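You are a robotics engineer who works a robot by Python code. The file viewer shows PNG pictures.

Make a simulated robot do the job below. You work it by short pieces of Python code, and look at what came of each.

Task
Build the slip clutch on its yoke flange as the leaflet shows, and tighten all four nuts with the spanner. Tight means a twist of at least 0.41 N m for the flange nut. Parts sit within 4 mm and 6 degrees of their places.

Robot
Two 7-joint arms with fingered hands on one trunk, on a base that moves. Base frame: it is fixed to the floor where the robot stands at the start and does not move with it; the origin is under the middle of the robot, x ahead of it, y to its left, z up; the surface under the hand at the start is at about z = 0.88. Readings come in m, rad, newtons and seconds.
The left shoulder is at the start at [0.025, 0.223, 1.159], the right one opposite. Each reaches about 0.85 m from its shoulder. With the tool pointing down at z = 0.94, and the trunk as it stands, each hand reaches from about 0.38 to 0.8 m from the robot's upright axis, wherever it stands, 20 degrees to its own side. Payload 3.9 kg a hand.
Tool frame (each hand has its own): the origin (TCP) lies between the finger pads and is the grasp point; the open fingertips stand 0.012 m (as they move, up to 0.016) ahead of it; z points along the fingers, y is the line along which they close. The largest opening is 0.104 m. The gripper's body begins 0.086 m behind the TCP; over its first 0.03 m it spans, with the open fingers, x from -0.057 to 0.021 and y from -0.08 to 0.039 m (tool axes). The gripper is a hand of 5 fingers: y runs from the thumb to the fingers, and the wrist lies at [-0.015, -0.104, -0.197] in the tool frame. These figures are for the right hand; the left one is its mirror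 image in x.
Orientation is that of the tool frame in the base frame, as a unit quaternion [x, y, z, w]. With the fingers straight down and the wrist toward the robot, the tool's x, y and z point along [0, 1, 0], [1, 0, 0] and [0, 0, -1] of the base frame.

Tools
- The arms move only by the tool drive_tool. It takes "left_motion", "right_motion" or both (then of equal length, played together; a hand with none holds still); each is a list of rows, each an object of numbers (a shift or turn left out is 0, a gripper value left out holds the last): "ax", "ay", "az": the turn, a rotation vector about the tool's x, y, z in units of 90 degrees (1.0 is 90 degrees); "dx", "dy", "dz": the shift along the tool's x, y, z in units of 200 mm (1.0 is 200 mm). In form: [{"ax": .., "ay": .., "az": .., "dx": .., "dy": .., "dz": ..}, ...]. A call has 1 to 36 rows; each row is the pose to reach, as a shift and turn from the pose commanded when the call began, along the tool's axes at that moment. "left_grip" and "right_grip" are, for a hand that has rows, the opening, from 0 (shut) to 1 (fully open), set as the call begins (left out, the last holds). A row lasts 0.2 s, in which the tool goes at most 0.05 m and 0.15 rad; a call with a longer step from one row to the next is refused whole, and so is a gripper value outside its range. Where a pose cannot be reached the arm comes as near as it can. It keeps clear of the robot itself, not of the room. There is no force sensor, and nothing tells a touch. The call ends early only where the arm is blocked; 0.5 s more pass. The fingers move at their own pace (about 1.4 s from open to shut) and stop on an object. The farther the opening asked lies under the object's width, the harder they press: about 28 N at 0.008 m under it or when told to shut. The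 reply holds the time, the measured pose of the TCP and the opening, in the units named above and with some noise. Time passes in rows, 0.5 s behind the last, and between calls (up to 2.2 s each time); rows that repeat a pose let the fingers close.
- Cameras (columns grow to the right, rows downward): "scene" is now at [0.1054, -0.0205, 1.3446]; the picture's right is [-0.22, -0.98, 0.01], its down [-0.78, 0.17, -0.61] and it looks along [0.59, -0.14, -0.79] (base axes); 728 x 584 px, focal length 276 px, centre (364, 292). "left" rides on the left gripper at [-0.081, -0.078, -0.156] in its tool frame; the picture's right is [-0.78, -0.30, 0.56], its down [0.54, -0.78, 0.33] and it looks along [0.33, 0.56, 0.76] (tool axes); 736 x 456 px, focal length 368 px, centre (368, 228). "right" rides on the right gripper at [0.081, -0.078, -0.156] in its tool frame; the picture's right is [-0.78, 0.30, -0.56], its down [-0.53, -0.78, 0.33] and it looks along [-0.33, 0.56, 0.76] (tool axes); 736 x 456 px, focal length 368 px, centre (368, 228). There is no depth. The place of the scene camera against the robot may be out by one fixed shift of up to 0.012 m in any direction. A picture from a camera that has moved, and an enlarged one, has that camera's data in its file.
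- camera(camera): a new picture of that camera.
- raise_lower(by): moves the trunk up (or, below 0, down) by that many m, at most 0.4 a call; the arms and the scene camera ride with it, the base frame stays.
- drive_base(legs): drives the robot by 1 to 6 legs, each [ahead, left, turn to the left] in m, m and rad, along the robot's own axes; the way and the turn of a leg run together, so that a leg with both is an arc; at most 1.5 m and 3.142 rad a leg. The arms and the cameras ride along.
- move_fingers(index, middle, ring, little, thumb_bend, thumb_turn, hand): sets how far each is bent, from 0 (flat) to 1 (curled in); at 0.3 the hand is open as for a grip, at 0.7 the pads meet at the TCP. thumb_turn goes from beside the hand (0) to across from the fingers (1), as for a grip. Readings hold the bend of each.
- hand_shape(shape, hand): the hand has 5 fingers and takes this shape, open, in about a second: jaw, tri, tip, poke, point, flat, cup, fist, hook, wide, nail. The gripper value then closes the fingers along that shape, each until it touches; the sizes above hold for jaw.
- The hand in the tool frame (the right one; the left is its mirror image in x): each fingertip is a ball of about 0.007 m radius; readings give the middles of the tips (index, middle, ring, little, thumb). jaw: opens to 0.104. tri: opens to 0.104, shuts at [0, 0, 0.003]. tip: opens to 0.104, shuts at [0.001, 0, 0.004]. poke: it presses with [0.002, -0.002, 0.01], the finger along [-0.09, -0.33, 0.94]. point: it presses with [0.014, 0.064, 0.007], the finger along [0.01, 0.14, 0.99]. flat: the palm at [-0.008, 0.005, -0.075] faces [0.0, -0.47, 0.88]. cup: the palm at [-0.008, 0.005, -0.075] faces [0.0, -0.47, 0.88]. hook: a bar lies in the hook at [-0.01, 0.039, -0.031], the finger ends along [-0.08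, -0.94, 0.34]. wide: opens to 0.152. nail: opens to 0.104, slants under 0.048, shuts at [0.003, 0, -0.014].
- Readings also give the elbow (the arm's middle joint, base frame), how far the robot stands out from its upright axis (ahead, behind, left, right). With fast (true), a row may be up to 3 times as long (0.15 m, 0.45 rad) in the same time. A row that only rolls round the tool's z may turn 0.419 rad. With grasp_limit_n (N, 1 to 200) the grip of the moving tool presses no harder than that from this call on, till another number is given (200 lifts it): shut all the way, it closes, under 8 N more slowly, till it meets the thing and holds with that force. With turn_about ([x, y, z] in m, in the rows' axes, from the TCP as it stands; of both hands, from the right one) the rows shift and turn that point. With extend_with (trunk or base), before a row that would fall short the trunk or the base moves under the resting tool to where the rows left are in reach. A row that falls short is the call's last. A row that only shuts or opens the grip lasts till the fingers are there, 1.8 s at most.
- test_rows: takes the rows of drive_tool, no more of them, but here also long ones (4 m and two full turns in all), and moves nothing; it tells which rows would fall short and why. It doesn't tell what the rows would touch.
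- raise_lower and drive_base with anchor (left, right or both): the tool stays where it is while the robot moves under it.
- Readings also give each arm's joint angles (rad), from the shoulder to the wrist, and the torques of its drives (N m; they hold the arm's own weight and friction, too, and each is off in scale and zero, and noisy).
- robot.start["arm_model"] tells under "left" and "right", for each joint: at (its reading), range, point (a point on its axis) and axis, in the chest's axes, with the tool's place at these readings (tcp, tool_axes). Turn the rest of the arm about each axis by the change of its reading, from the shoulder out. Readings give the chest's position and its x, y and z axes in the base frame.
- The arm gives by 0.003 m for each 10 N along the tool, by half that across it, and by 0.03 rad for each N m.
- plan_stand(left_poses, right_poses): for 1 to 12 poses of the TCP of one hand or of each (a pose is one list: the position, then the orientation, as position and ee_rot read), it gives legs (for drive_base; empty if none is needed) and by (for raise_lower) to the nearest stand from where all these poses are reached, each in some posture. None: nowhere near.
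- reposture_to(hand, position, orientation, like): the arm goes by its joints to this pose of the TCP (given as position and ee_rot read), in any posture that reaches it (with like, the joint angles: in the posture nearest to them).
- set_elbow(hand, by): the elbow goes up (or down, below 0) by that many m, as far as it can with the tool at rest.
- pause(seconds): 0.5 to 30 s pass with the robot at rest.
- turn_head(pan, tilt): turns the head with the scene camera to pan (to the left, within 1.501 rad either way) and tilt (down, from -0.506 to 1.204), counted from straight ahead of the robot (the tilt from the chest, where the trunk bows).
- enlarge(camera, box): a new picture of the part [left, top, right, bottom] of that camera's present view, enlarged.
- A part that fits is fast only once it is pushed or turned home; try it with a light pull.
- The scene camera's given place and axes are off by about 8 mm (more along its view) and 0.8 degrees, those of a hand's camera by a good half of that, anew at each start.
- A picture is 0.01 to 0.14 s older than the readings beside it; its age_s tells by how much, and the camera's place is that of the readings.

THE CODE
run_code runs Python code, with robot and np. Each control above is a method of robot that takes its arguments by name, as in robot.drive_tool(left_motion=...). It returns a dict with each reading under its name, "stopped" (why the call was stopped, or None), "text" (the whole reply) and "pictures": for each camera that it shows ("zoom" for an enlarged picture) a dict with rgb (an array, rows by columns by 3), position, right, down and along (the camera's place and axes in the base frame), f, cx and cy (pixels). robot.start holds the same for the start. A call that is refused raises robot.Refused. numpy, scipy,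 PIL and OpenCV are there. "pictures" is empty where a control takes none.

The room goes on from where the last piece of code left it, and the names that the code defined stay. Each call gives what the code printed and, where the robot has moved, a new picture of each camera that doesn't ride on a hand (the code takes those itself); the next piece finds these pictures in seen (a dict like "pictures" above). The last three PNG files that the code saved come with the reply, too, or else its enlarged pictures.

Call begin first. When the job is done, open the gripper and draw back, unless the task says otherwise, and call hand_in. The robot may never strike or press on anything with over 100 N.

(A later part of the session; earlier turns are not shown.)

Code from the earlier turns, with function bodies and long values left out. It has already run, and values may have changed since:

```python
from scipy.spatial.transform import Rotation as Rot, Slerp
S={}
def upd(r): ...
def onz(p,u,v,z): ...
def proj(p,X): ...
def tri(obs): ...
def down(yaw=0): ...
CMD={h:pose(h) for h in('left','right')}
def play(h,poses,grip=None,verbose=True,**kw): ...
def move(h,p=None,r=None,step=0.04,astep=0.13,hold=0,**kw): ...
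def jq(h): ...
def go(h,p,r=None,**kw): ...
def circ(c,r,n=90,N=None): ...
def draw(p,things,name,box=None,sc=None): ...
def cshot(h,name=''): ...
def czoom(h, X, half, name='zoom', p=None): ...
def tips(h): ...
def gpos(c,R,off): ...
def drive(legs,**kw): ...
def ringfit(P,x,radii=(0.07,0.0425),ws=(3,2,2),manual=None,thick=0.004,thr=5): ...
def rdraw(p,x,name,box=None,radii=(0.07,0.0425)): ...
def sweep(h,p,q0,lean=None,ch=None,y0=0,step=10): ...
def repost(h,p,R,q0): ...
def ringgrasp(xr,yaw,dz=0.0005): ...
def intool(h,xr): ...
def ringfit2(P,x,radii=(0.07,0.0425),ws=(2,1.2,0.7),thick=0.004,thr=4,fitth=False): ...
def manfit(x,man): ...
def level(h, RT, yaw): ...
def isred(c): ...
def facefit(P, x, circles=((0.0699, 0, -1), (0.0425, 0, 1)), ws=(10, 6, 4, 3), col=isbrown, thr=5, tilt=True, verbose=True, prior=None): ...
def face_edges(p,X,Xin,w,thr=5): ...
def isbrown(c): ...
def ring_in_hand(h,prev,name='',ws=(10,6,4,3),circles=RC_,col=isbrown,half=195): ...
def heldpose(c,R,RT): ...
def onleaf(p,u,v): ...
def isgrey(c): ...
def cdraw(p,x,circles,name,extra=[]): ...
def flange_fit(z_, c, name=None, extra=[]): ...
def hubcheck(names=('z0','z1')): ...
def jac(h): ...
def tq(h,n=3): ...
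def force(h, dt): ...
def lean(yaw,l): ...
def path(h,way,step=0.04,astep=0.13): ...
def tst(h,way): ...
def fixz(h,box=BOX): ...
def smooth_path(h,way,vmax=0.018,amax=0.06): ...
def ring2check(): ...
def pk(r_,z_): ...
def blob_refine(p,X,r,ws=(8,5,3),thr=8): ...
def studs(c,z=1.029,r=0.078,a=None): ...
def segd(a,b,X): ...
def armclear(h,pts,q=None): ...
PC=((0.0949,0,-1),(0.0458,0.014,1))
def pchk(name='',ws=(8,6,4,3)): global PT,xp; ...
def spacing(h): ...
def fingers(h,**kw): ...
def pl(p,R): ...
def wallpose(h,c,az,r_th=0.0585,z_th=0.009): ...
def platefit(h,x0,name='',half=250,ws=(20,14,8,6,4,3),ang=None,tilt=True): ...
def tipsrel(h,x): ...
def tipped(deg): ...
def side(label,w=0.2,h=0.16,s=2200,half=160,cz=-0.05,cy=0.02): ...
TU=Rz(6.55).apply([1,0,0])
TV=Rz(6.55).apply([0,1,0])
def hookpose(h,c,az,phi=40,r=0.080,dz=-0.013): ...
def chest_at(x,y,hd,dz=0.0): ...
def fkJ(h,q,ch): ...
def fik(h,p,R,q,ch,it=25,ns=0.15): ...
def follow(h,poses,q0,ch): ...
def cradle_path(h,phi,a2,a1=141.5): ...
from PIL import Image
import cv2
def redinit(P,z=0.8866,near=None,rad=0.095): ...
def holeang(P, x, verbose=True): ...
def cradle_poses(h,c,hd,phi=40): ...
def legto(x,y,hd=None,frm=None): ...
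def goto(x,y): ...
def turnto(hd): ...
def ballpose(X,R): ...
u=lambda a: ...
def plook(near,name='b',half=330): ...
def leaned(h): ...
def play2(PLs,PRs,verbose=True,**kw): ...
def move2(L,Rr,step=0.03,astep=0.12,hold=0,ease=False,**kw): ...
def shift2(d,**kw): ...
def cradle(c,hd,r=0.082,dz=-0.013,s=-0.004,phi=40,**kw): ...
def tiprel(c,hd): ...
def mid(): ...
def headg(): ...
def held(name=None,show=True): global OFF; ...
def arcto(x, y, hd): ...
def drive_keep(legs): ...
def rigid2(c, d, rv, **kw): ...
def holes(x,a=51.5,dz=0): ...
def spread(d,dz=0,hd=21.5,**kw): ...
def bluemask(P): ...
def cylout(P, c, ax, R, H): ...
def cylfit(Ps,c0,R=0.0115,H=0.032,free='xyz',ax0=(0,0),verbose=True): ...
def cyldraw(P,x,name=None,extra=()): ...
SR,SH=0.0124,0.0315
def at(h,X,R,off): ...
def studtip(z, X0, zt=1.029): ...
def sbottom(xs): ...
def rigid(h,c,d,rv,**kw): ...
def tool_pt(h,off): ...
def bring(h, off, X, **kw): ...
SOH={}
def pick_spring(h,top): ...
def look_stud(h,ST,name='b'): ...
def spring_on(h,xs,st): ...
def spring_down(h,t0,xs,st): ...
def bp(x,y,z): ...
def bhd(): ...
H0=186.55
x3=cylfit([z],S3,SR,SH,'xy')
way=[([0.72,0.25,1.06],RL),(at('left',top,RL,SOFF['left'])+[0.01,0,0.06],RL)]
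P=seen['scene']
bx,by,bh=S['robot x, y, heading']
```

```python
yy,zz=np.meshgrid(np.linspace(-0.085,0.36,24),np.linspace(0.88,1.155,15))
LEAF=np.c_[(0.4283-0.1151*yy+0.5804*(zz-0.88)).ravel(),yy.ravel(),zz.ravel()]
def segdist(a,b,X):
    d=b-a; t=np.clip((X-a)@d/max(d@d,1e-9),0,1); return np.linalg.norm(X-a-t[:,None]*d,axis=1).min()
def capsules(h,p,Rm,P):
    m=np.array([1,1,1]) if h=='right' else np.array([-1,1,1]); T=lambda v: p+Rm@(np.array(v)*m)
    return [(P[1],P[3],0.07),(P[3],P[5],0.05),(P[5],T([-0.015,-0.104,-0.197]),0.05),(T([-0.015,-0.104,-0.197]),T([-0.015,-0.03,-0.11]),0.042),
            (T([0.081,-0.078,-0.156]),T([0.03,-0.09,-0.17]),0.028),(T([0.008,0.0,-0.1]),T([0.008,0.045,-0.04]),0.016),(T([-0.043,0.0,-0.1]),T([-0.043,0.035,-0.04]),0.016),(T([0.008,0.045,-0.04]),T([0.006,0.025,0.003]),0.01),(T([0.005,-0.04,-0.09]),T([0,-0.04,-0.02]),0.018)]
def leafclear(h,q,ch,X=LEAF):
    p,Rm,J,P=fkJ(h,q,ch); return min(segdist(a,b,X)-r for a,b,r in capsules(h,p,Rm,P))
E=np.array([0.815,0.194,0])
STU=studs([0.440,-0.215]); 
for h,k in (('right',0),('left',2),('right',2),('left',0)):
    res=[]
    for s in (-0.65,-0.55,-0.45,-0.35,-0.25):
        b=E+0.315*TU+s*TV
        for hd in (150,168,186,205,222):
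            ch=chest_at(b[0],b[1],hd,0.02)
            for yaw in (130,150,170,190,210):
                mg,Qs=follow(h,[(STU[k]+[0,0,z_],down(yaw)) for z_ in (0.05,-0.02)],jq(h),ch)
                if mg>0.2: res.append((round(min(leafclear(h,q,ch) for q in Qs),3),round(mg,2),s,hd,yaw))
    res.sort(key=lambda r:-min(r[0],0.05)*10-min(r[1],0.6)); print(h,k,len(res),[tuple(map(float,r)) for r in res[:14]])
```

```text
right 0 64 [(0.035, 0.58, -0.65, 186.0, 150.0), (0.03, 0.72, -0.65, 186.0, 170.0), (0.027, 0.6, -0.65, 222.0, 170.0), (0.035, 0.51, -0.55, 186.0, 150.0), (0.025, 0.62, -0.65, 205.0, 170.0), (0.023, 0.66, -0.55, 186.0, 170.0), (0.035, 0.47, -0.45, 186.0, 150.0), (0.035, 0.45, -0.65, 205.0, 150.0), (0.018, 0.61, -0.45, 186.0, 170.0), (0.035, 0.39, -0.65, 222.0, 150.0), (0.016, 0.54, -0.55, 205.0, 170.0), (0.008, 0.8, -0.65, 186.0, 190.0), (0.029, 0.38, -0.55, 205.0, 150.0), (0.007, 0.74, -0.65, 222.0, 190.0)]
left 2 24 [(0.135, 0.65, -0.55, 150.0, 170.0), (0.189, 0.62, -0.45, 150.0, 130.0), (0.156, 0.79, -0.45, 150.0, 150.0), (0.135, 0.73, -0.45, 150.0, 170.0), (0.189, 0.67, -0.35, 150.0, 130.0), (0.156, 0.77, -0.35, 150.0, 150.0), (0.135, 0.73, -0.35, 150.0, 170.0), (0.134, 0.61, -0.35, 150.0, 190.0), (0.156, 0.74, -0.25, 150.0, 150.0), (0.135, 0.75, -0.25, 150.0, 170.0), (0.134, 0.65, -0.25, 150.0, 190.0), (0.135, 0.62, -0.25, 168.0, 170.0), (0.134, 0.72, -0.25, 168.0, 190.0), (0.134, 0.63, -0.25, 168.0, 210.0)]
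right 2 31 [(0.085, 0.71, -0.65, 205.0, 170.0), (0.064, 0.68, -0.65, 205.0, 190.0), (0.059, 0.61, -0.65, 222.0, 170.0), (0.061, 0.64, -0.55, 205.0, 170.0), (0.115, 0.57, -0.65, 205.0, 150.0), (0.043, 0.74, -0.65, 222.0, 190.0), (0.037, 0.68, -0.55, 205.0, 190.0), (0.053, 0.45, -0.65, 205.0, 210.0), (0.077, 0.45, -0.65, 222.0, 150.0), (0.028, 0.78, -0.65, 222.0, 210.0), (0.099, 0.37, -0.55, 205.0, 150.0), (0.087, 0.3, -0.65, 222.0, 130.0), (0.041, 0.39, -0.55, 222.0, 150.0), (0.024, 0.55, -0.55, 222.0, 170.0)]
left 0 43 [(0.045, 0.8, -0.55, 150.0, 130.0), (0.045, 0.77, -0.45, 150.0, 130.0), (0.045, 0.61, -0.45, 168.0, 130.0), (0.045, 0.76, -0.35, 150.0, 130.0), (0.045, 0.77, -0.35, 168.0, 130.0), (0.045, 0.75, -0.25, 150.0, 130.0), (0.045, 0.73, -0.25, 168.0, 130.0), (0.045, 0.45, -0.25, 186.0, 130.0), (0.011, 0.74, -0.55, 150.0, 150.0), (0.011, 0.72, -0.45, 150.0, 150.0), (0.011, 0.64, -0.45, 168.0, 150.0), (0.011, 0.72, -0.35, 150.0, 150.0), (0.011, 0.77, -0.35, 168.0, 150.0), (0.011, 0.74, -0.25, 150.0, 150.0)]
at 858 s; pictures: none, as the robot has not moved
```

```python
b=E+0.32*TU-0.40*TV; print(b)
goto(b[0],b[1]); turnto(152)
upd(robot.turn_head(pan=0.55,tilt=0.75))
RL=down(160)
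go('left',[0.50,-0.36,1.13],RL,step=0.025)
def studs_seen(h,guess,ks=(0,1,2,3),name='b',half=170):
    z=czoom(h,np.r_[guess[:2],1.0],half,''); x=facefit([z],np.r_[guess[:2],0.985,0,0],circles=PC,col=isred,ws=(24,16,10,6,4,3),prior=[0,0,1e5,1e5,1e5]); out=[]
    for k in ks: out.append(studtip(z,studs(x)[k]))
    draw(z,[circ(x[:3],0.0949,90)]+[circ(s,0.00325,12) for s in out],name,sc=1); return x,np.array(out)
P=cshot('left','c'); x0=redinit(P,0.985,np.array([0.44,-0.215])); print(x0)
x,ST=studs_seen('left',x0); print(ST)
```

```text
[ 1.1785 -0.1669  0.    ]
drive None [1.1746, -0.1696, -3.032] 861.4
drive None [1.1705, -0.1714, 2.649] 863.6
left at [ 0.5025 -0.36    1.13  ] err mm [2.5 0.  0. ] deg [ 0.2  0.1 -0. ] w 0.0154 t 868.3
[ 0.444 -0.225  0.985  0.     0.   ]
fit [ 0.445  -0.225   0.9867] tilt deg [-0.  0.] res 0.25 285
[[ 0.4921 -0.1623  1.029 ]
 [ 0.3825 -0.1762  1.029 ]
 [ 0.3965 -0.2857  1.029 ]
 [ 0.5061 -0.2718  1.029 ]]
at 868 s; pictures: scene, c.png, b.png
```

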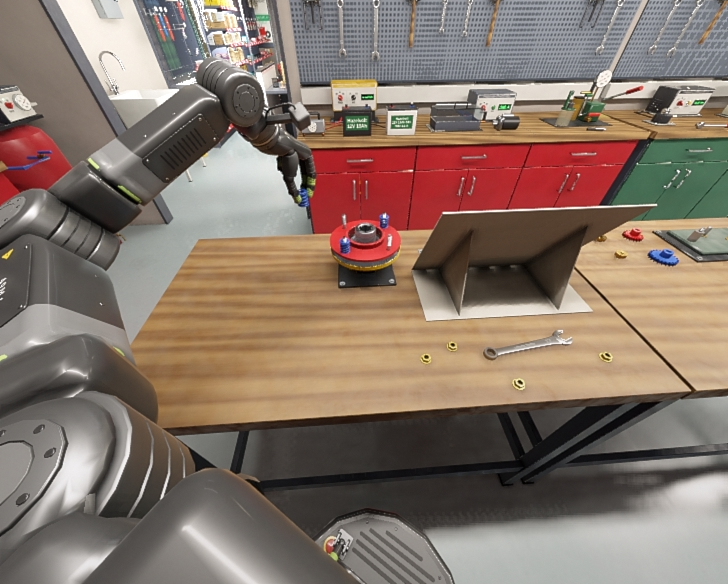

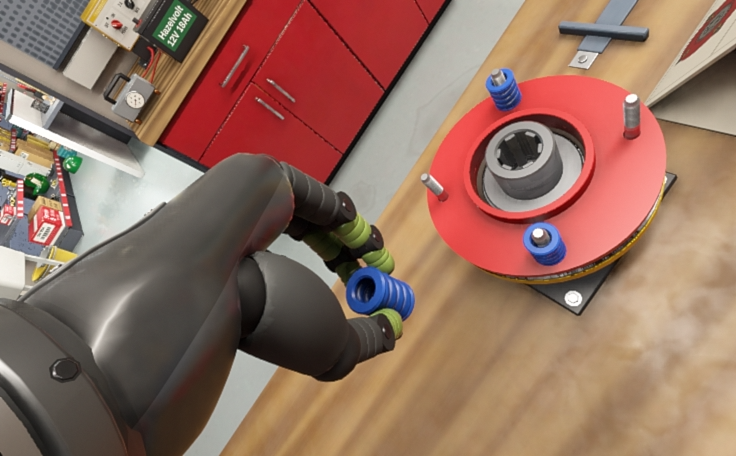

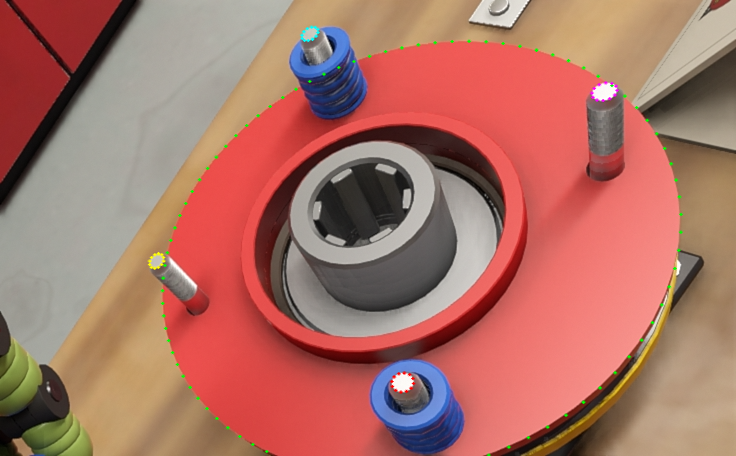

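```python
tst('left',[(at('left',ST[2]+[0,0,SH+0.016],RL,SOH['left']),RL),(at('left',ST[2]+[0,0,-0.013],RL,SOH['left']),RL)])
move('left',[0.42,-0.33,1.10],RL,step=0.025)
xs,st=look_stud('left',ST[2])
```

```text
left 5 every row is in reach
left at [ 0.4238 -0.3278  1.1   ] err mm [3.8 2.2 0. ] deg [ 0.1  0.1 -0. ] w 0.0154 t 869.7
left at [ 0.381  -0.3092  1.0695] err mm [1.4 0.9 0. ] deg [ 0.2  0.1 -0. ] w 0.0154 t 870.9
cyl top [ 0.3811 -0.3104  1.0765] tilt deg [-0.   0.8] R,H [0.0124 0.0315] res 0.34
stud [ 0.3948 -0.2872  1.022 ] [ 0.3965 -0.2857  1.029 ]
at 871 s; pictures: scene, b.png
```

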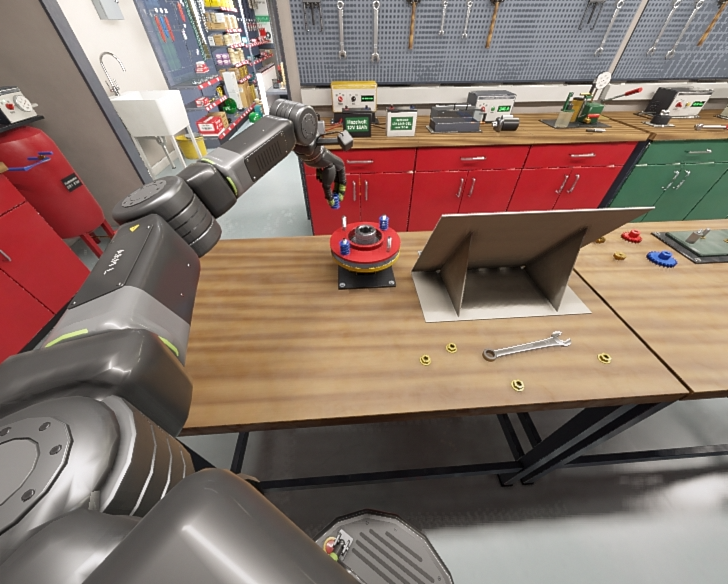

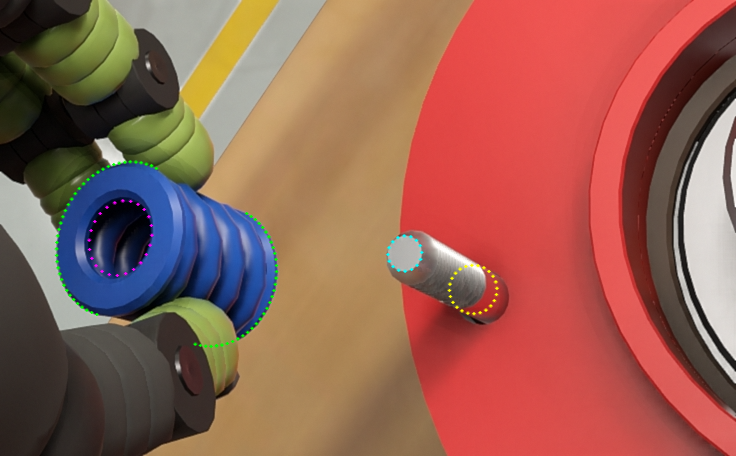

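```python
def studtip(z,X0,zt=1.029):
    f=facefit([z],np.r_[X0[:2],zt,0,0],circles=((0.00325,0,-1),),col=None,ws=(12,8,5,3),prior=[0,0,1e5,1e5,1e5],verbose=False); uu=proj(z,f[:3]); return onz(z,uu[0],uu[1],zt)
z=czoom('left',ST[2]+[0,0,0.015],115,''); st=studtip(z,ST[2]); xs=cylfit([z],tool_pt('left',SOH['left']),SR,SH,'xyab'); print(st)
cyldraw(z,xs,'a',[circ(st,0.00325,16),circ(np.r_[st[:2],0.985],0.005,24)])
t0,xs,F=spring_on('left',xs,st)
```

```text
cyl top [ 0.3811 -0.3104  1.0765] tilt deg [-0.1  0.8] R,H [0.0124 0.0315] res 0.35
[ 0.3979 -0.2864  1.029 ]
left at [ 0.3971 -0.2844  1.0605] err mm [ 0.8  1.6 -0. ] deg [-0.2  0.1 -0. ] w 0.0154 t 872.1
left at [ 0.3964 -0.2862  1.0406] err mm [ 0.1 -0.2  0.1] deg [ 0.1  0.  -0. ] w 0.0158 t 874.9
force [-0.6441  0.3161 -1.0821]
cyl top [ 0.3969 -0.2864  1.0478] tilt deg [-0.2  0.4] R,H [0.0124 0.0315] res 0.42
at 875 s; pictures: scene, a.png, b.png
```

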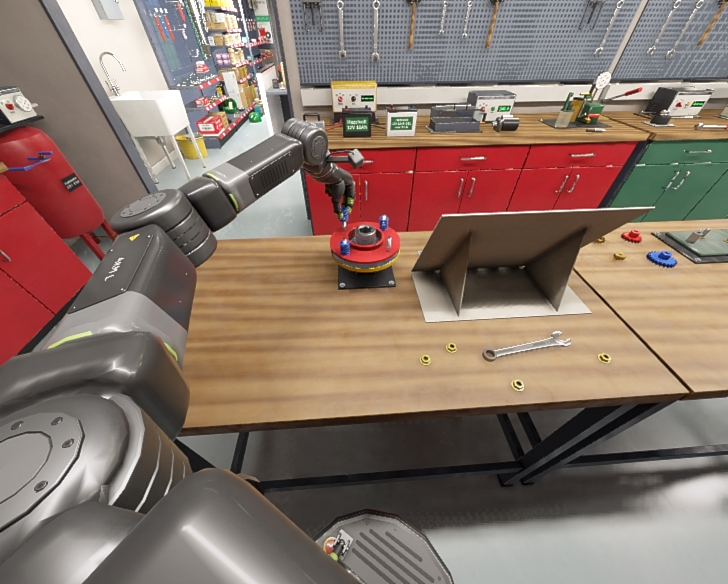

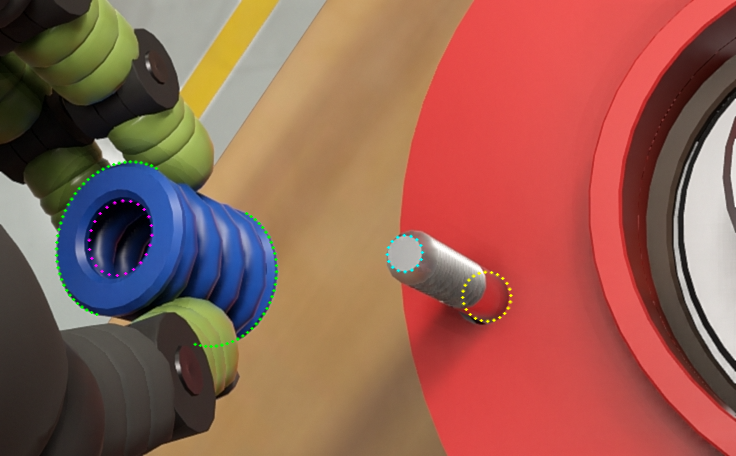

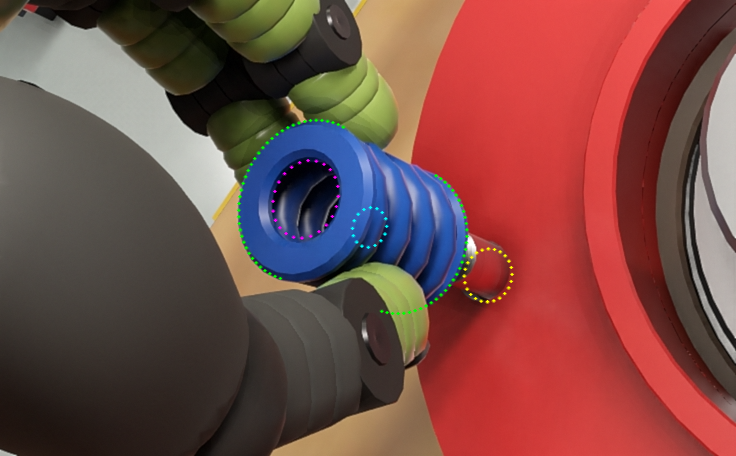

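```python
spring_down('left',t0,xs,st)
move('left',[0.52,-0.36,1.16])
go('left',bp(0.42,0.25,1.16),down(bhd()))
turnto(188)
b=E+0.32*TU-0.65*TV+[0.003,-0.005,0]; goto(b[0],b[1])
upd(robot.turn_head(pan=-0.3,tilt=0.75))
R=down(158)
way=[([0.68,-0.25,1.15],R),([0.54,-0.21,1.12],R)]
tst('right',way)
```

```text
left at [ 0.397  -0.2862  1.0102] err mm [ 0.7 -0.2 -0.5] deg [ 0.1  0.  -0. ] w 0.0156 t 877.5
force [-0.7244  0.7111 -1.4973]
left at [ 0.3969 -0.2861  1.0106] err mm [ 0.6 -0.1 -0.1] deg [ 0.2  0.1 -0. ] w 0.0431 t 879.9
left at [ 0.3968 -0.285   1.0909] err mm [0.5 1.  0.2] deg [ 0.1  0.  -0. ] w 0.0431 t 881.5
cyl top [ 0.3986 -0.2872  1.0165] tilt deg [0. 0.] R,H [0.0124 0.0315] res 0.97
left at [ 0.5209 -0.3609  1.1598] err mm [ 0.9 -0.9 -0.2] deg [ 0.2  0.2 -0. ] w 0.0431 t 882.8
left at [ 0.6833 -0.1938  1.1596] err mm [ 1.1 -0.7 -0.4] deg [0.2 0.1 0.2] w 0.0431 t 885.2
drive None [1.1761, -0.1672, -3.003] 887.1
drive None [1.2047, -0.4177, -2.996] 889.5
right 6 every row is in reach
at 891 s; pictures: scene, c.png
```

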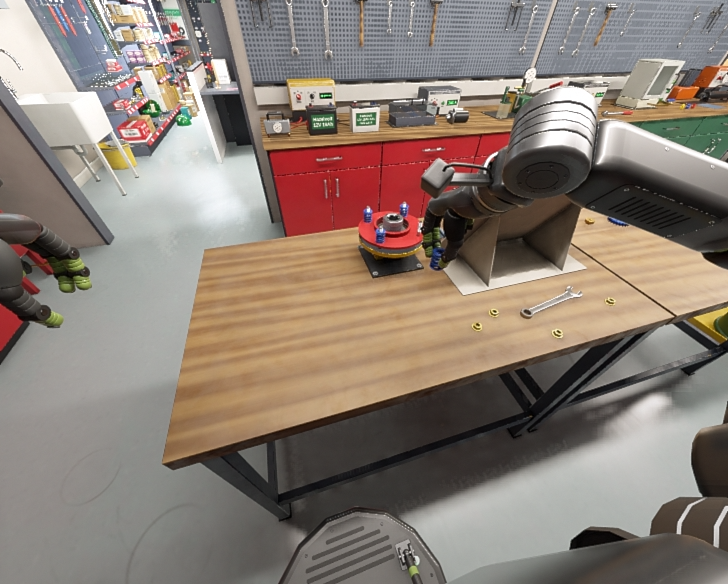

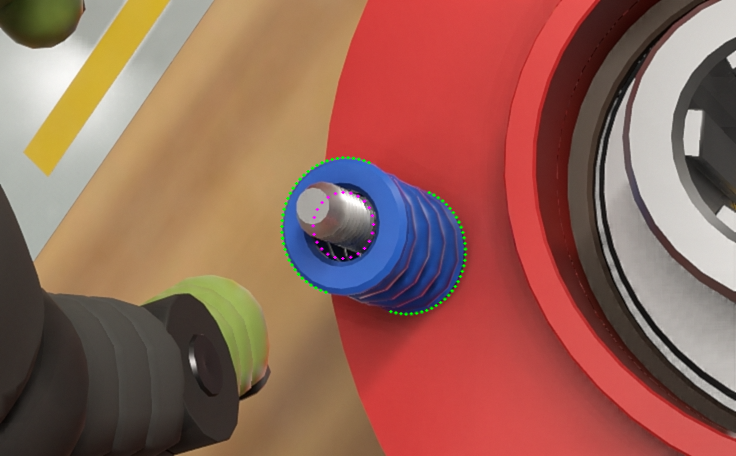

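```python
play('right',path('right',way,0.025))
P=cshot('right','c'); x0=redinit(P,0.985,np.array([0.444,-0.225])); print(x0)
x,ST=studs_seen('right',x0); print(ST)
def chest_now(): return np.array(S['chest position']),np.array(S['chest axes']).T
LEAF0=LEAF.copy(); LEAF=LEAF0+np.r_[x[:2]-[0.439,-0.214],0]+[0,0.005,0]
print(leafclear('right',jq('right'),chest_now(),LEAF),S['right_elbow'])
for yaw in (145,158):
  for off in ([0,0,0.07],[0,0,-0.013]):
    mg,Qs=follow('right',[(at('right',ST[0]+off,down(yaw),SOH['right']),down(yaw))],jq('right'),chest_now()); print(yaw,off,mg,leafclear('right',Qs[0],chest_now(),LEAF) if Qs else None)
```

```text
right at [ 0.5409 -0.208   1.1194] err mm [ 0.9  2.  -0.6] deg [-0.1  0.2 -0. ] w 0.0171 t 894.0
[ 0.442 -0.229  0.985  0.     0.   ]
fit [ 0.4434 -0.2268  0.9871] tilt deg [0. 0.] res 0.25 277
[[ 0.4911 -0.1685  1.029 ]
 [ 0.3806 -0.1781  1.029 ]
 [ 0.395  -0.2877  1.029 ]
 [ 0.5047 -0.2734  1.029 ]]
0.07889690732282624 [0.8712, -0.0469, 1.244]
145 [0, 0, 0.07] 0.5437857410875993 0.07446357691470006
145 [0, 0, -0.013] 0.6367548115979504 0.03549378909272669
158 [0, 0, 0.07] 0.6393336185513943 0.07446476497838247
158 [0, 0, -0.013] 0.7449621571703728 0.04511740030018827
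at 894 s; pictures: scene, c.png, b.png
```

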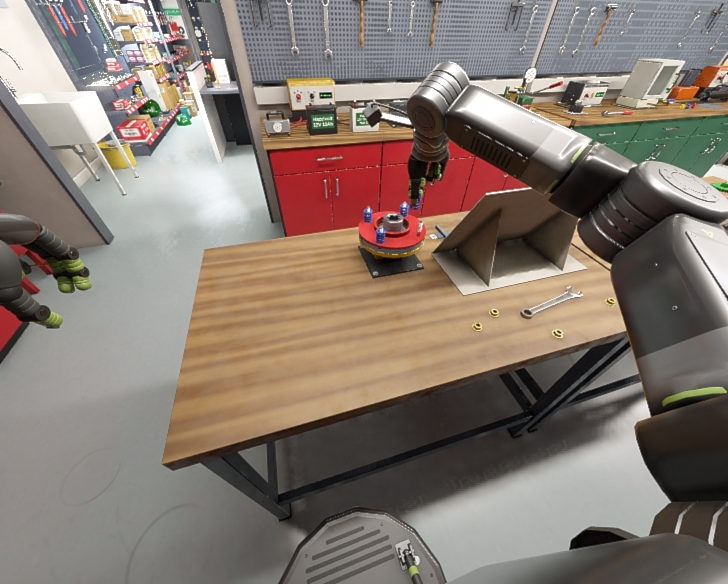

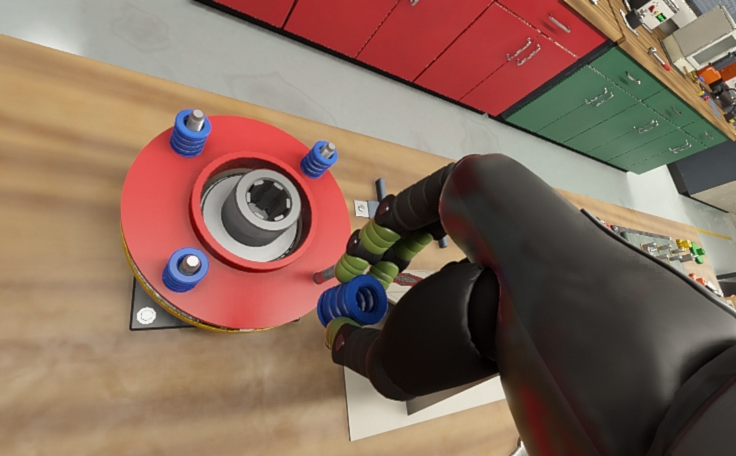

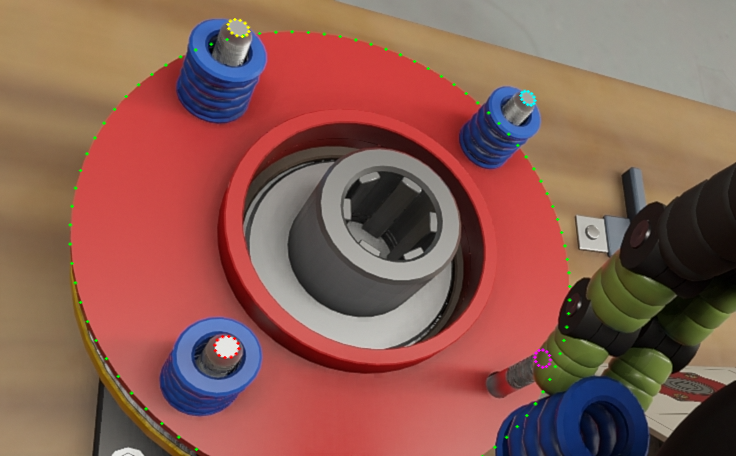

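```python
SA=ST[1]+ST[3]-ST[2]; print(SA)
xs,st=look_stud('right',SA,'a'); print(leafclear('right',jq('right'),chest_now(),LEAF))
if np.linalg.norm(st-SA)<0.004:
    t0,xs,F=spring_on('right',xs,st)
```

```text
[ 0.4903 -0.1638  1.029 ]
right at [ 0.4955 -0.1406  1.0696] err mm [-0.3  1.4 -0.6] deg [-0.1  0.2 -0. ] w 0.0179 t 895.5
cyl top [ 0.4948 -0.1423  1.0765] tilt deg [ 0.1 -1.4] R,H [0.0124 0.0315] res 0.4
stud [ 0.4909 -0.1661  1.029 ] [ 0.4903 -0.1638  1.029 ]
0.04605780982891774
right at [ 0.4921 -0.1647  1.061 ] err mm [ 0.2  1.2 -0.2] deg [-0.3  0.1 -0. ] w 0.0169 t 896.6
right at [ 0.4926 -0.1647  1.0406] err mm [ 0.7  1.2 -0.6] deg [-0.3  0.1 -0. ] w 0.0168 t 898.8
force [-0.2152 -0.5855 -0.4739]
cyl top [ 0.4927 -0.1641  1.0476] tilt deg [ 0.4 -0.3] R,H [0.0124 0.0315] res 0.44
at 899 s; pictures: scene, a.png, b.png
```

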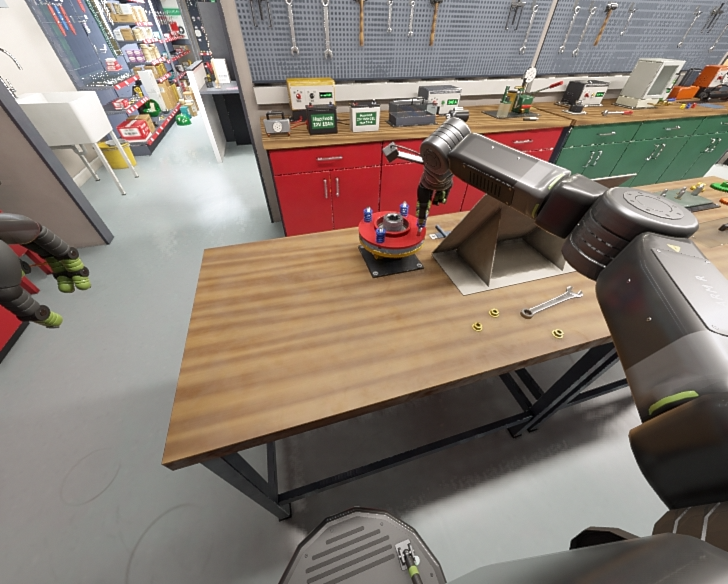

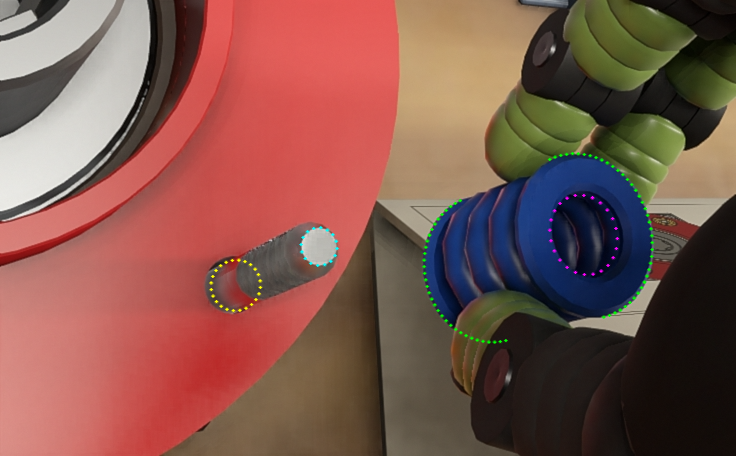

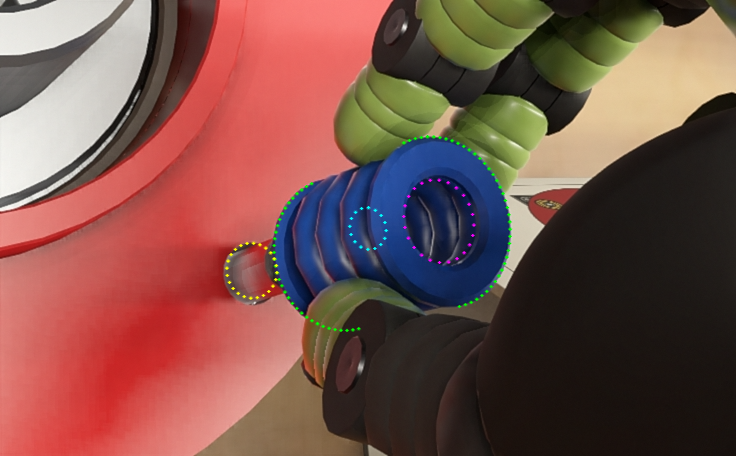

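```python
spring_down('right',t0,xs,st)
move('right',[0.56,-0.22,1.14])
zs=robot.enlarge(camera='scene',box=[335,185,455,281])['pictures']['zoom']; Image.fromarray(zs['rgb']).save('a.png')
N1=np.array([0.738,-0.075,0.885])
go('right',[0.74,-0.16,1.10],down(175))
go('right',[0.745,-0.065,0.97],down(175))
zn1=czoom('right',N1,61,'b')
```

```text
right at [ 0.4916 -0.1644  1.0109] err mm [-0.3  1.5 -0.7] deg [-0.3  0.1 -0. ] w 0.0179 t 901.3
force [-0.3597 -0.5118 -0.3023]
right at [ 0.4918 -0.1644  1.0113] err mm [-0.1  1.5 -0.3] deg [-0.3  0.1 -0. ] w 0.0435 t 903.6
right at [ 0.4916 -0.1643  1.092 ] err mm [-0.3  1.6  0.4] deg [-0.2  0.  -0. ] w 0.0435 t 905.3
cyl top [ 0.4922 -0.1634  1.0165] tilt deg [0. 0.] R,H [0.0124 0.0315] res 0.57
right at [ 0.5614 -0.2197  1.1403] err mm [1.4 0.3 0.3] deg [-0.2  0.2 -0. ] w 0.0435 t 906.5
right at [ 0.7399 -0.159   1.1   ] err mm [-0.1  1.   0. ] deg [-0.2  0.3 -0.3] w 0.0435 t 908.5
right at [ 0.7463 -0.0647  0.9695] err mm [ 1.3  0.3 -0.5] deg [-0.2  0.2 -0.1] w 0.0435 t 910.5
at 911 s; pictures: scene, c.png, a.png, b.png
```

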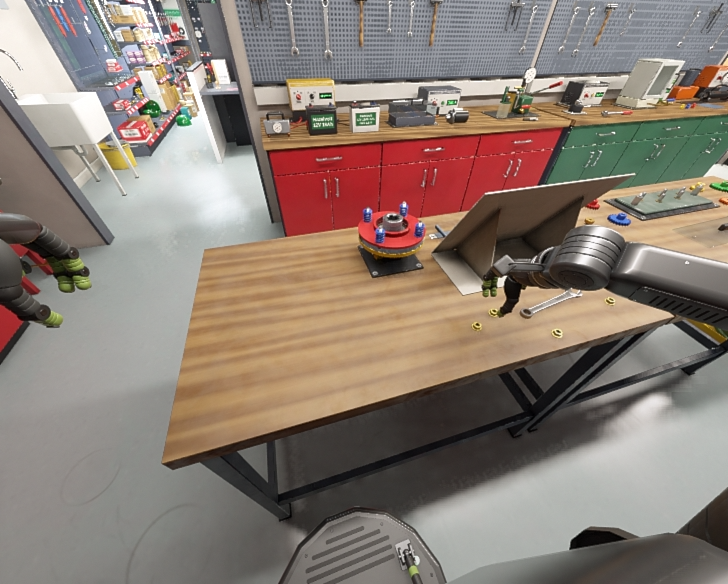

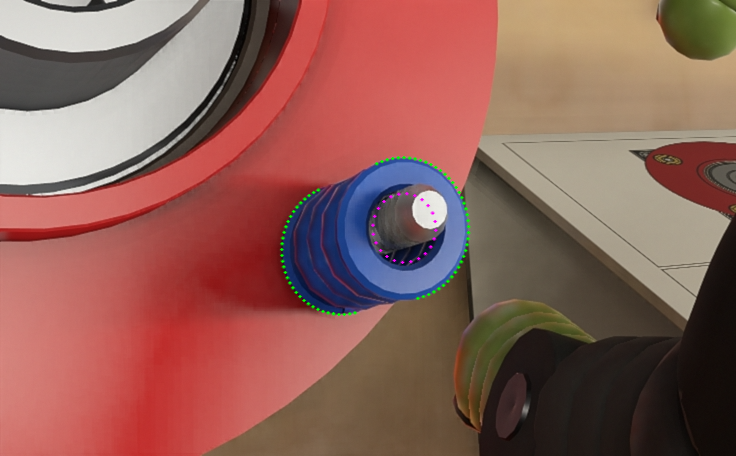

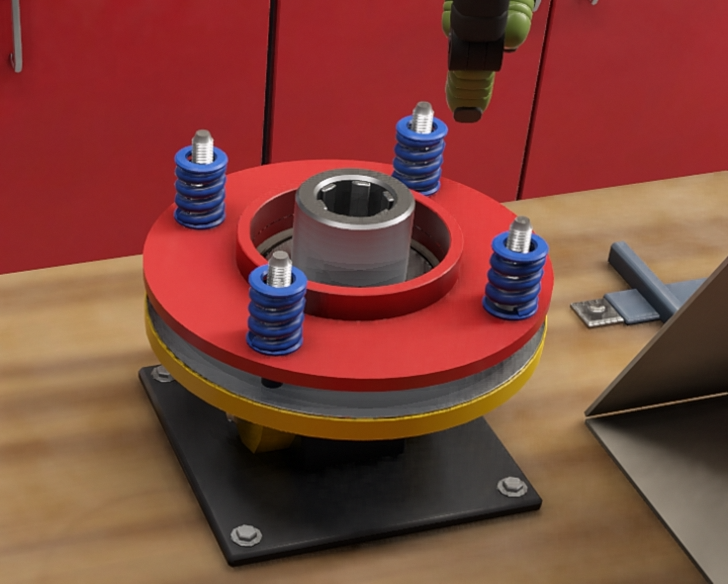

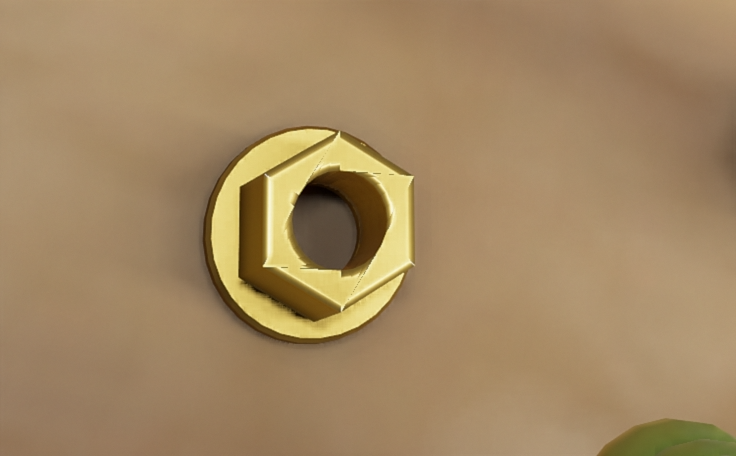

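```python
go('right',[0.80,0.02,0.945],down(175))
zn2=czoom('right',N1,61,'b')
V=np.array([(339,133),(413,175),(413,265),(342,309),(267,266),(267,175)])
for zt in (0.888,0.890,0.892):
    X=np.array([onz(zn1,*v,zt) for v in V]); c=X.mean(0); print(zt,c,np.linalg.norm(X-c,axis=1).round(4),(np.degrees(np.arctan2(*(X-c)[:,1::-1].T))%60).round(1))
print(onz(zn1,240,186,0.882),onz(zn1,240,279,0.882),onz(zn1,314,320,0.882))
```

```text
right at [0.8028 0.0204 0.9446] err mm [ 2.8  0.4 -0.4] deg [-0.1  0.2 -0. ] w 0.0435 t 911.6
0.888 [ 0.7394 -0.0791  0.888 ] [0.0095 0.0098 0.0096 0.0095 0.0095 0.0095] [23.5 23.1 21.4 22.6 23.  22.3]
0.89 [ 0.74   -0.0797  0.89  ] [0.0094 0.0097 0.0095 0.0094 0.0095 0.0095] [23.5 23.1 21.4 22.6 23.  22.3]
0.892 [ 0.7406 -0.0803  0.892 ] [0.0094 0.0096 0.0094 0.0093 0.0094 0.0094] [23.5 23.1 21.4 22.6 23.  22.3]
[ 0.7386 -0.0894  0.882 ] [ 0.7478 -0.0855  0.882 ] [ 0.7488 -0.0761  0.882 ]
at 912 s; pictures: scene, b.png
```

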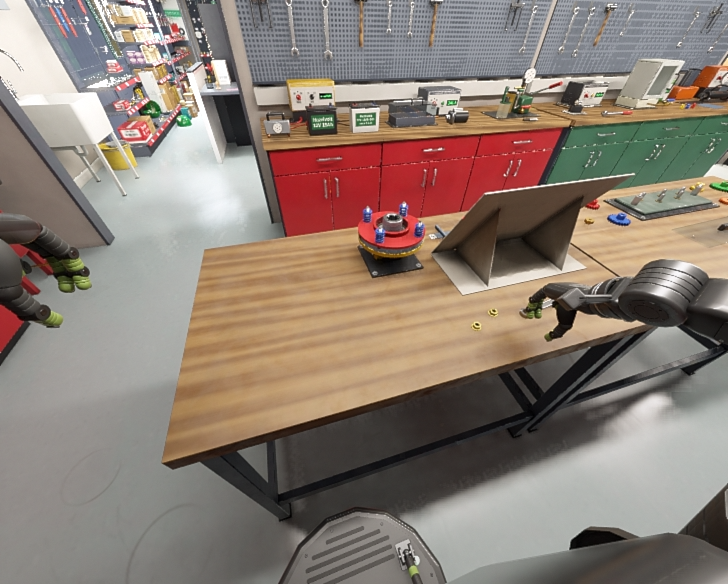

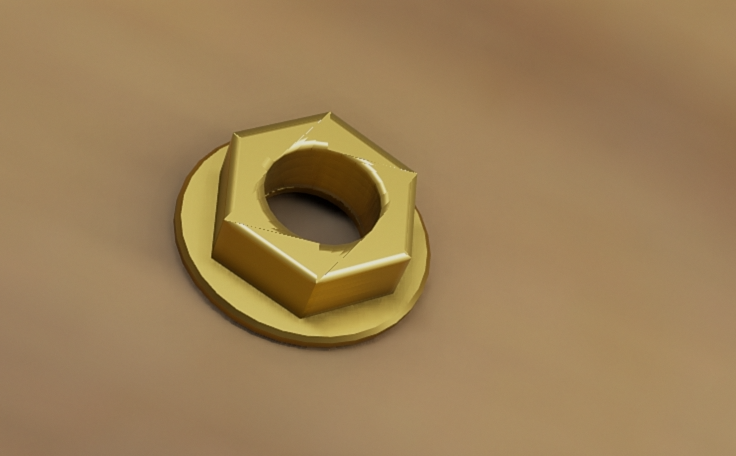

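```python
V2=np.array([(329,113),(417,173),(410,258),(317,281),(225,220),(234,134)])
X,e=tri([(zn1,*V.mean(0)),(zn2,*V2.mean(0))]); print(X,e)
zt=X[2]
T=np.array([onz(zn2,*v,zt) for v in V2]); c=T.mean(0); print(c,np.linalg.norm(T-c,axis=1).round(4),(np.degrees(np.arctan2(*(T-c)[:,1::-1].T))%60).round(1))
for top_,bot in [(T[4],(212,257)),(T[3],(301,318)),(T[2],(392,294))]:
    hs=np.linspace(0,0.014,141); d=[np.linalg.norm(proj(zn2,top_-[0,0,h_])-bot) for h_ in hs]; print('hex height',hs[np.argmin(d)],min(d))
draw(zn2,[circ(np.r_[c[:2],zt-0.008],0.01225,60),circ(np.r_[c[:2],zt-0.010],0.01225,60),circ(c,0.0055,40),circ(c-[0,0,0.010],0.0055,40)],'b')
```

```text
[ 0.74   -0.0797  0.8894] [array([-0.8,  0.5]), array([ 1. , -0.4])]
[ 0.74   -0.0796  0.8894] [0.0096 0.0099 0.0097 0.0096 0.0098 0.0097] [22.9 22.6 21.7 22.6 22.4 22.6]
hex height 0.0077 0.24164783729326098
hex height 0.0082 0.3912973889435249
hex height 0.0081 0.26554069187047585
at 912 s; pictures: b.png
```

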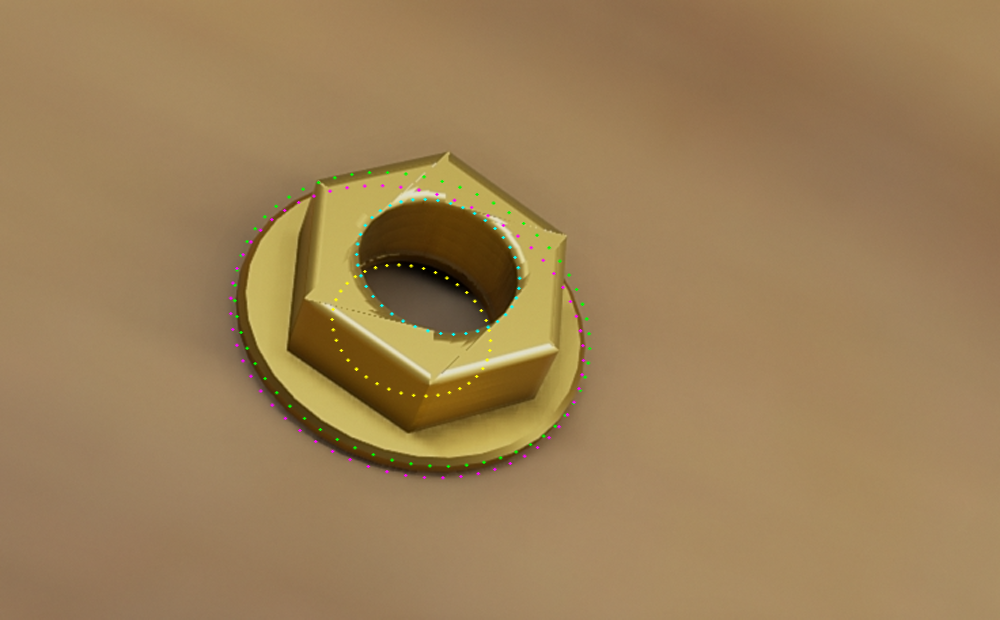

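```python
from scipy.optimize import minimize
def nutmodel():
    # edge points and in-plane normals in the nut's frame (origin: middle of the top face)
    pts=[];nr=[];kind=[]
    for k in range(6):
        a=np.radians(30+60*k); n=np.array([np.cos(a),np.sin(a),0]); t=np.array([-n[1],n[0],0])
        for s in np.linspace(-0.004,0.004,9):
            pts.append(n*0.0084+t*s-[0,0,0.0003]); nr.append(n); kind.append(0)
            pts.append(n*0.0085+t*s-[0,0,0.008]); nr.append(n); kind.append(1)
    for a in np.radians(np.arange(0,360,10)):
        n=np.array([np.cos(a),np.sin(a),0]); pts.append(n*0.0055-[0,0,0.0003]); nr.append(n); kind.append(2)
    for a in np.radians(np.arange(0,360,6)):
        n=np.array([np.cos(a),np.sin(a),0]); pts.append(n*0.0119-[0,0,0.0085]); nr.append(n); kind.append(3)
    return np.array(pts),np.array(nr),np.array(kind)
NP_,NN_,NK_=nutmodel()
def nutR(x): return Rot.from_rotvec([x[4],x[5],0])*Rot.from_rotvec([0,0,x[3]])
def nutvis(P,x,stud=False):
    Rn=nutR(x); v=Rn.inv().apply(np.array(P['position'])-x[:3]); v/=np.linalg.norm(v); ok=np.ones(len(NP_),bool)
    ok[(NK_==1)&(NN_@v<0.05)]=False
    hexn=np.array([[np.cos(a),np.sin(a)] for a in np.radians(30+60*np.arange(6))])
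    for hh in (0.002,0.004,0.006,0.0085):
        Q=NP_+v*(hh/max(v[2],0.05)); ok[(NK_==3)&((Q[:,:2]@hexn.T).max(1)<0.009)]=False
    if stud: ok[NK_==2]=False
    return ok
def grads(P,sig):
    im=P['rgb'].astype(np.float32); g=cv2.GaussianBlur(im,(0,0),sig); return cv2.Sobel(g,cv2.CV_32F,1,0)*sig/8,cv2.Sobel(g,cv2.CV_32F,0,1)*sig/8
def nutscore(P,G,x,ok):
    Rn=nutR(x); X=x[:3]+Rn.apply(NP_[ok]); T=Rn.apply(np.cross([0,0,1],NN_[ok])); U=proj(P,X); t=proj(P,X+0.0005*T)-U; t/=np.linalg.norm(t,axis=1)[:,None]
    mx=(U[:,0]-0.5).astype(np.float32)[None]; my=(U[:,1]-0.5).astype(np.float32)[None]
    gx=cv2.remap(G[0],mx,my,cv2.INTER_LINEAR)[0]; gy=cv2.remap(G[1],mx,my,cv2.INTER_LINEAR)[0]
    g=np.linalg.norm(gx*(-t[:,1:2])+gy*t[:,0:1],axis=1); return np.mean(g/(g+12))
def nutfit(Ps,c,ang=None,free='xyw',rng_=0.004,tilt=(0,0),stud=False,verbose=True):
    x=np.r_[c[:3],np.radians(ang or 0),tilt]; P=Ps[0]; pxmm=np.linalg.norm(proj(P,x[:3]+0.001*np.array(P['right']))-proj(P,x[:3]))
    if rng_:
        G=grads(P,0.45*pxmm); best=[]
        for a in (np.arange(0,60,10) if ang is None else [ang]):
            y=x.copy(); y[3]=np.radians(a); ok=nutvis(P,y,stud)
            for dx in np.arange(-rng_,rng_+1e-9,0.0007):
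                for dy in np.arange(-rng_,rng_+1e-9,0.0007):
                    y2=y.copy(); y2[:2]+=[dx,dy]; best.append((nutscore(P,G,y2,ok),y2))
        x=max(best,key=lambda b:b[0])[1]
    fi=['xyzwab'.index(k) for k in free]; sc=np.array([3e-4,3e-4,3e-4,0.04,0.03,0.03])[fi]
    for sg in (0.35,0.18):
        Gs=[grads(P,max(1,sg*np.linalg.norm(proj(P,x[:3]+0.001*np.array(P['right']))-proj(P,x[:3])))) for P in Ps]; oks=[nutvis(P,x,stud) for P in Ps]
        def f(v):
            y=x.copy(); y[fi]+=v*sc; return -np.mean([nutscore(P,G,y,ok) for P,G,ok in zip(Ps,Gs,oks)])
        s=minimize(f,np.zeros(len(fi)),method='Nelder-Mead',options=dict(initial_simplex=np.vstack([np.zeros(len(fi)),np.eye(len(fi))]),xatol=0.02,fatol=1e-5)); x[fi]+=s.x*sc
    if verbose: print('nut top',x[:3].round(4),'corner az',(np.degrees(x[3])%60).round(1),'tilt',np.degrees(x[4:6]).round(1),'score',round(-s.fun,3))
    return x
def nutdraw(P,x,name=None,extra=(),stud=False,**kw):
    ok=nutvis(P,x,stud); return draw(P,[x[:3]+nutR(x).apply(NP_[ok])]+list(extra),name,**(kw or dict(sc=1)))
import time; t_=time.time()
xn=nutfit([zn1],np.array([0.738,-0.078,0.8897])); print(time.time()-t_)
xn2=nutfit([zn2],xn,np.degrees(xn[3]),'xywab',rng_=0.001)
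Image.fromarray(np.vstack([nutdraw(zn1,xn),nutdraw(zn2,xn2)])).save('b.png')
```

```text
nut top [ 0.7402 -0.0795  0.8897] corner az 22.3 tilt [0. 0.] score 0.671
0.3671896457672119
nut top [ 0.7401 -0.0795  0.8897] corner az 23.1 tilt [-0.  -3.6] score 0.676
at 912 s; pictures: b.png
```

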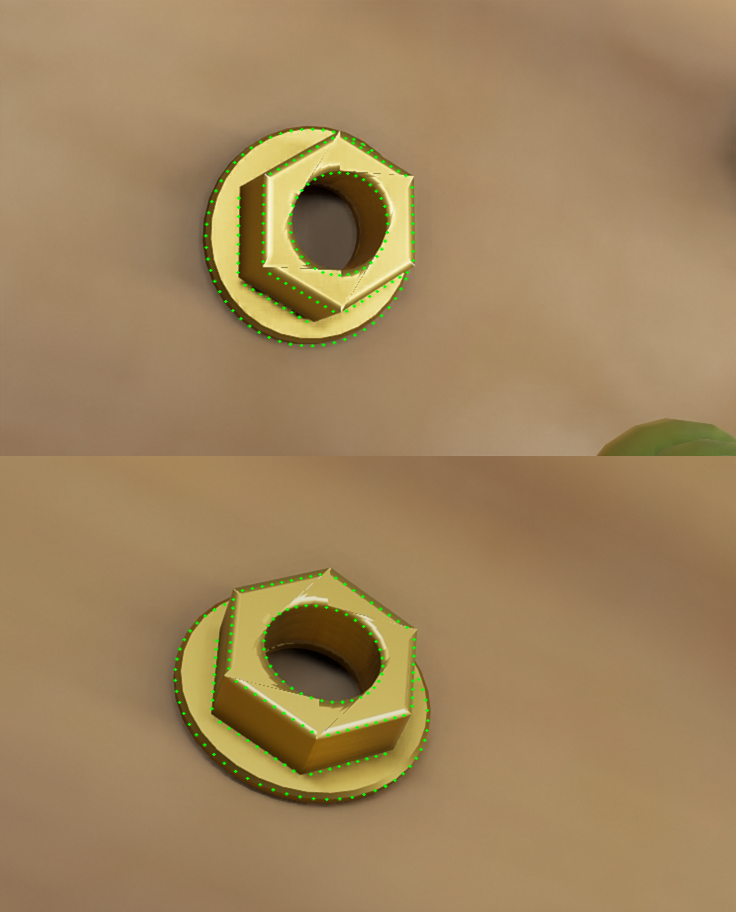

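```python
NOFF={'right':np.array([-0.0015,0.0,0.0035]),'left':np.array([0.0015,0.0,0.0035])}   # top of the nut in the tool frame
R=down(202.4); top=xn[:3].copy()
go('right',at('right',top,R,NOFF['right'])+[0,0,0.03],R,grip=0.36)
z=czoom('right',top,62,''); xn=nutfit([z],top,22.4,rng_=0.003); top=xn[:3].copy()
t0=tq('right',2)
bring('right',NOFF['right'],top+[0,0,0.004],step=0.008)
z=czoom('right',top,80,'b'); xn=nutfit([z],top,22.4,rng_=0.003); top=xn[:3].copy()
print(((tips('right')-top)*1000).round(1)); print(force('right',tq('right',2)-t0))
```

```text
right at [ 0.7406 -0.079   0.9224] err mm [-0.2  1.9 -0.8] deg [ 0.1 -0.1  0. ] w 0.0355 t 913.2
nut top [ 0.7396 -0.0794  0.8897] corner az 21.7 tilt [0. 0.] score 0.624
right at [ 0.7398 -0.0813  0.8974] err mm [ 1.8  1.8 -0.9] deg [ 0.1 -0.1 -0.1] w 0.0355 t 915.0
nut top [ 0.7398 -0.0784  0.8897] corner az 21.9 tilt [0. 0.] score 0.57
[[-21.  -20.3   3.2]
 [-27.7  -4.5   3.7]
 [ -1.9  22.8  62.1]
 [ -6.1  33.3  69.3]
 [ 23.9   6.8   5.4]]
[-0.9883 -0.6636 -1.6383]
at 915 s; pictures: scene, b.png
```

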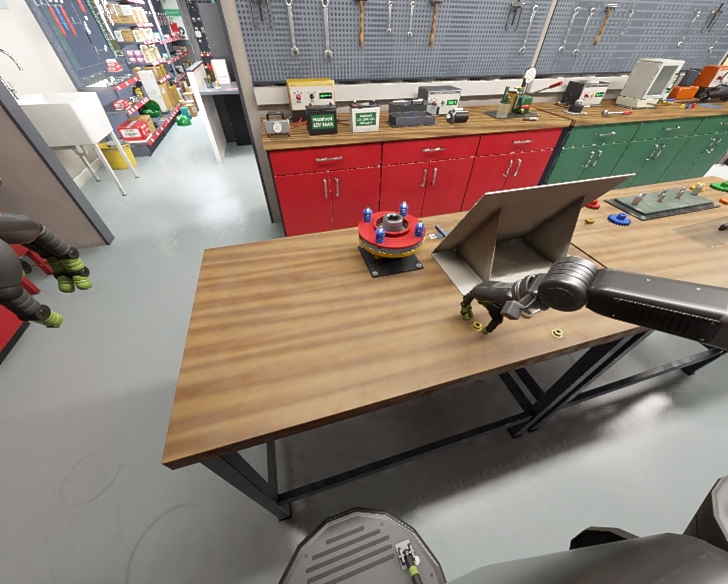

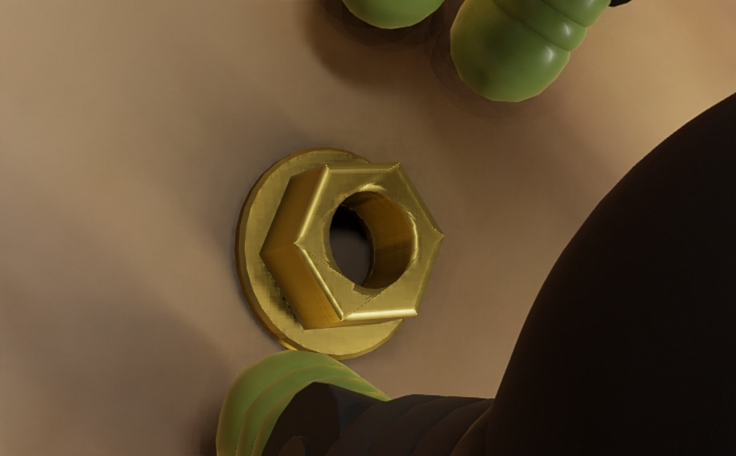

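```python
def tricentre(h):
    T=tips(h); return (T[0]+T[1])/4+T[4]/2
d=top-tricentre('right'); print(d)
t0=tq('right',2)
move('right',CMD['right'][0]+[d[0],d[1],-0.005],step=0.002)
print(((tips('right')-top)*1000).round(1)); print(force('right',tq('right',2)-t0))
move('right',grip=0.0,grasp_limit_n=5,hold=3)
print(((tips('right')-top)*1000).round(1)); print(force('right',tq('right',2)-t0))
z=czoom('right',top,80,''); xn=nutfit([z],top,22.4,'xywab',rng_=0.003); nutdraw(z,xn,'b')
move('right',CMD['right'][0]+[0,0,0.024],step=0.006)
z=czoom('right',top+[0,0,0.024],80,'c')
```

```text
[ 0.0003  0.0029 -0.0045]
right at [ 0.7401 -0.0786  0.8927] err mm [ 1.8  1.7 -0.6] deg [ 0.1 -0.1  0. ] w 0.0355 t 916.8
[[-20.6 -17.6  -1.5]
 [-27.4  -1.9  -1. ]
 [ -1.7  25.5  57.4]
 [ -5.9  36.   64.6]
 [ 24.2   9.6   0.7]]
[ 0.3013 -0.0283  0.1562]
right at [ 0.7401 -0.0785  0.8929] err mm [ 1.8  1.8 -0.4] deg [ 0.1 -0.1 -0.1] w 0.0098 t 919.6
[[ -6.5 -12.6  -2. ]
 [-13.8   3.9   0.4]
 [ -4.   25.1  66.4]
 [ -7.5  35.6  71.3]
 [ 14.1   6.   -0.1]]
[-0.1199  0.2443  0.5957]
nut top [ 0.7388 -0.0802  0.8897] corner az 24.9 tilt [-1.  -3.8] score 0.517
right at [ 0.7391 -0.0786  0.9166] err mm [ 0.8  1.7 -0.7] deg [ 0.1 -0.1  0. ] w 0.0098 t 921.2
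at 921 s; pictures: scene, b.png, c.png
```

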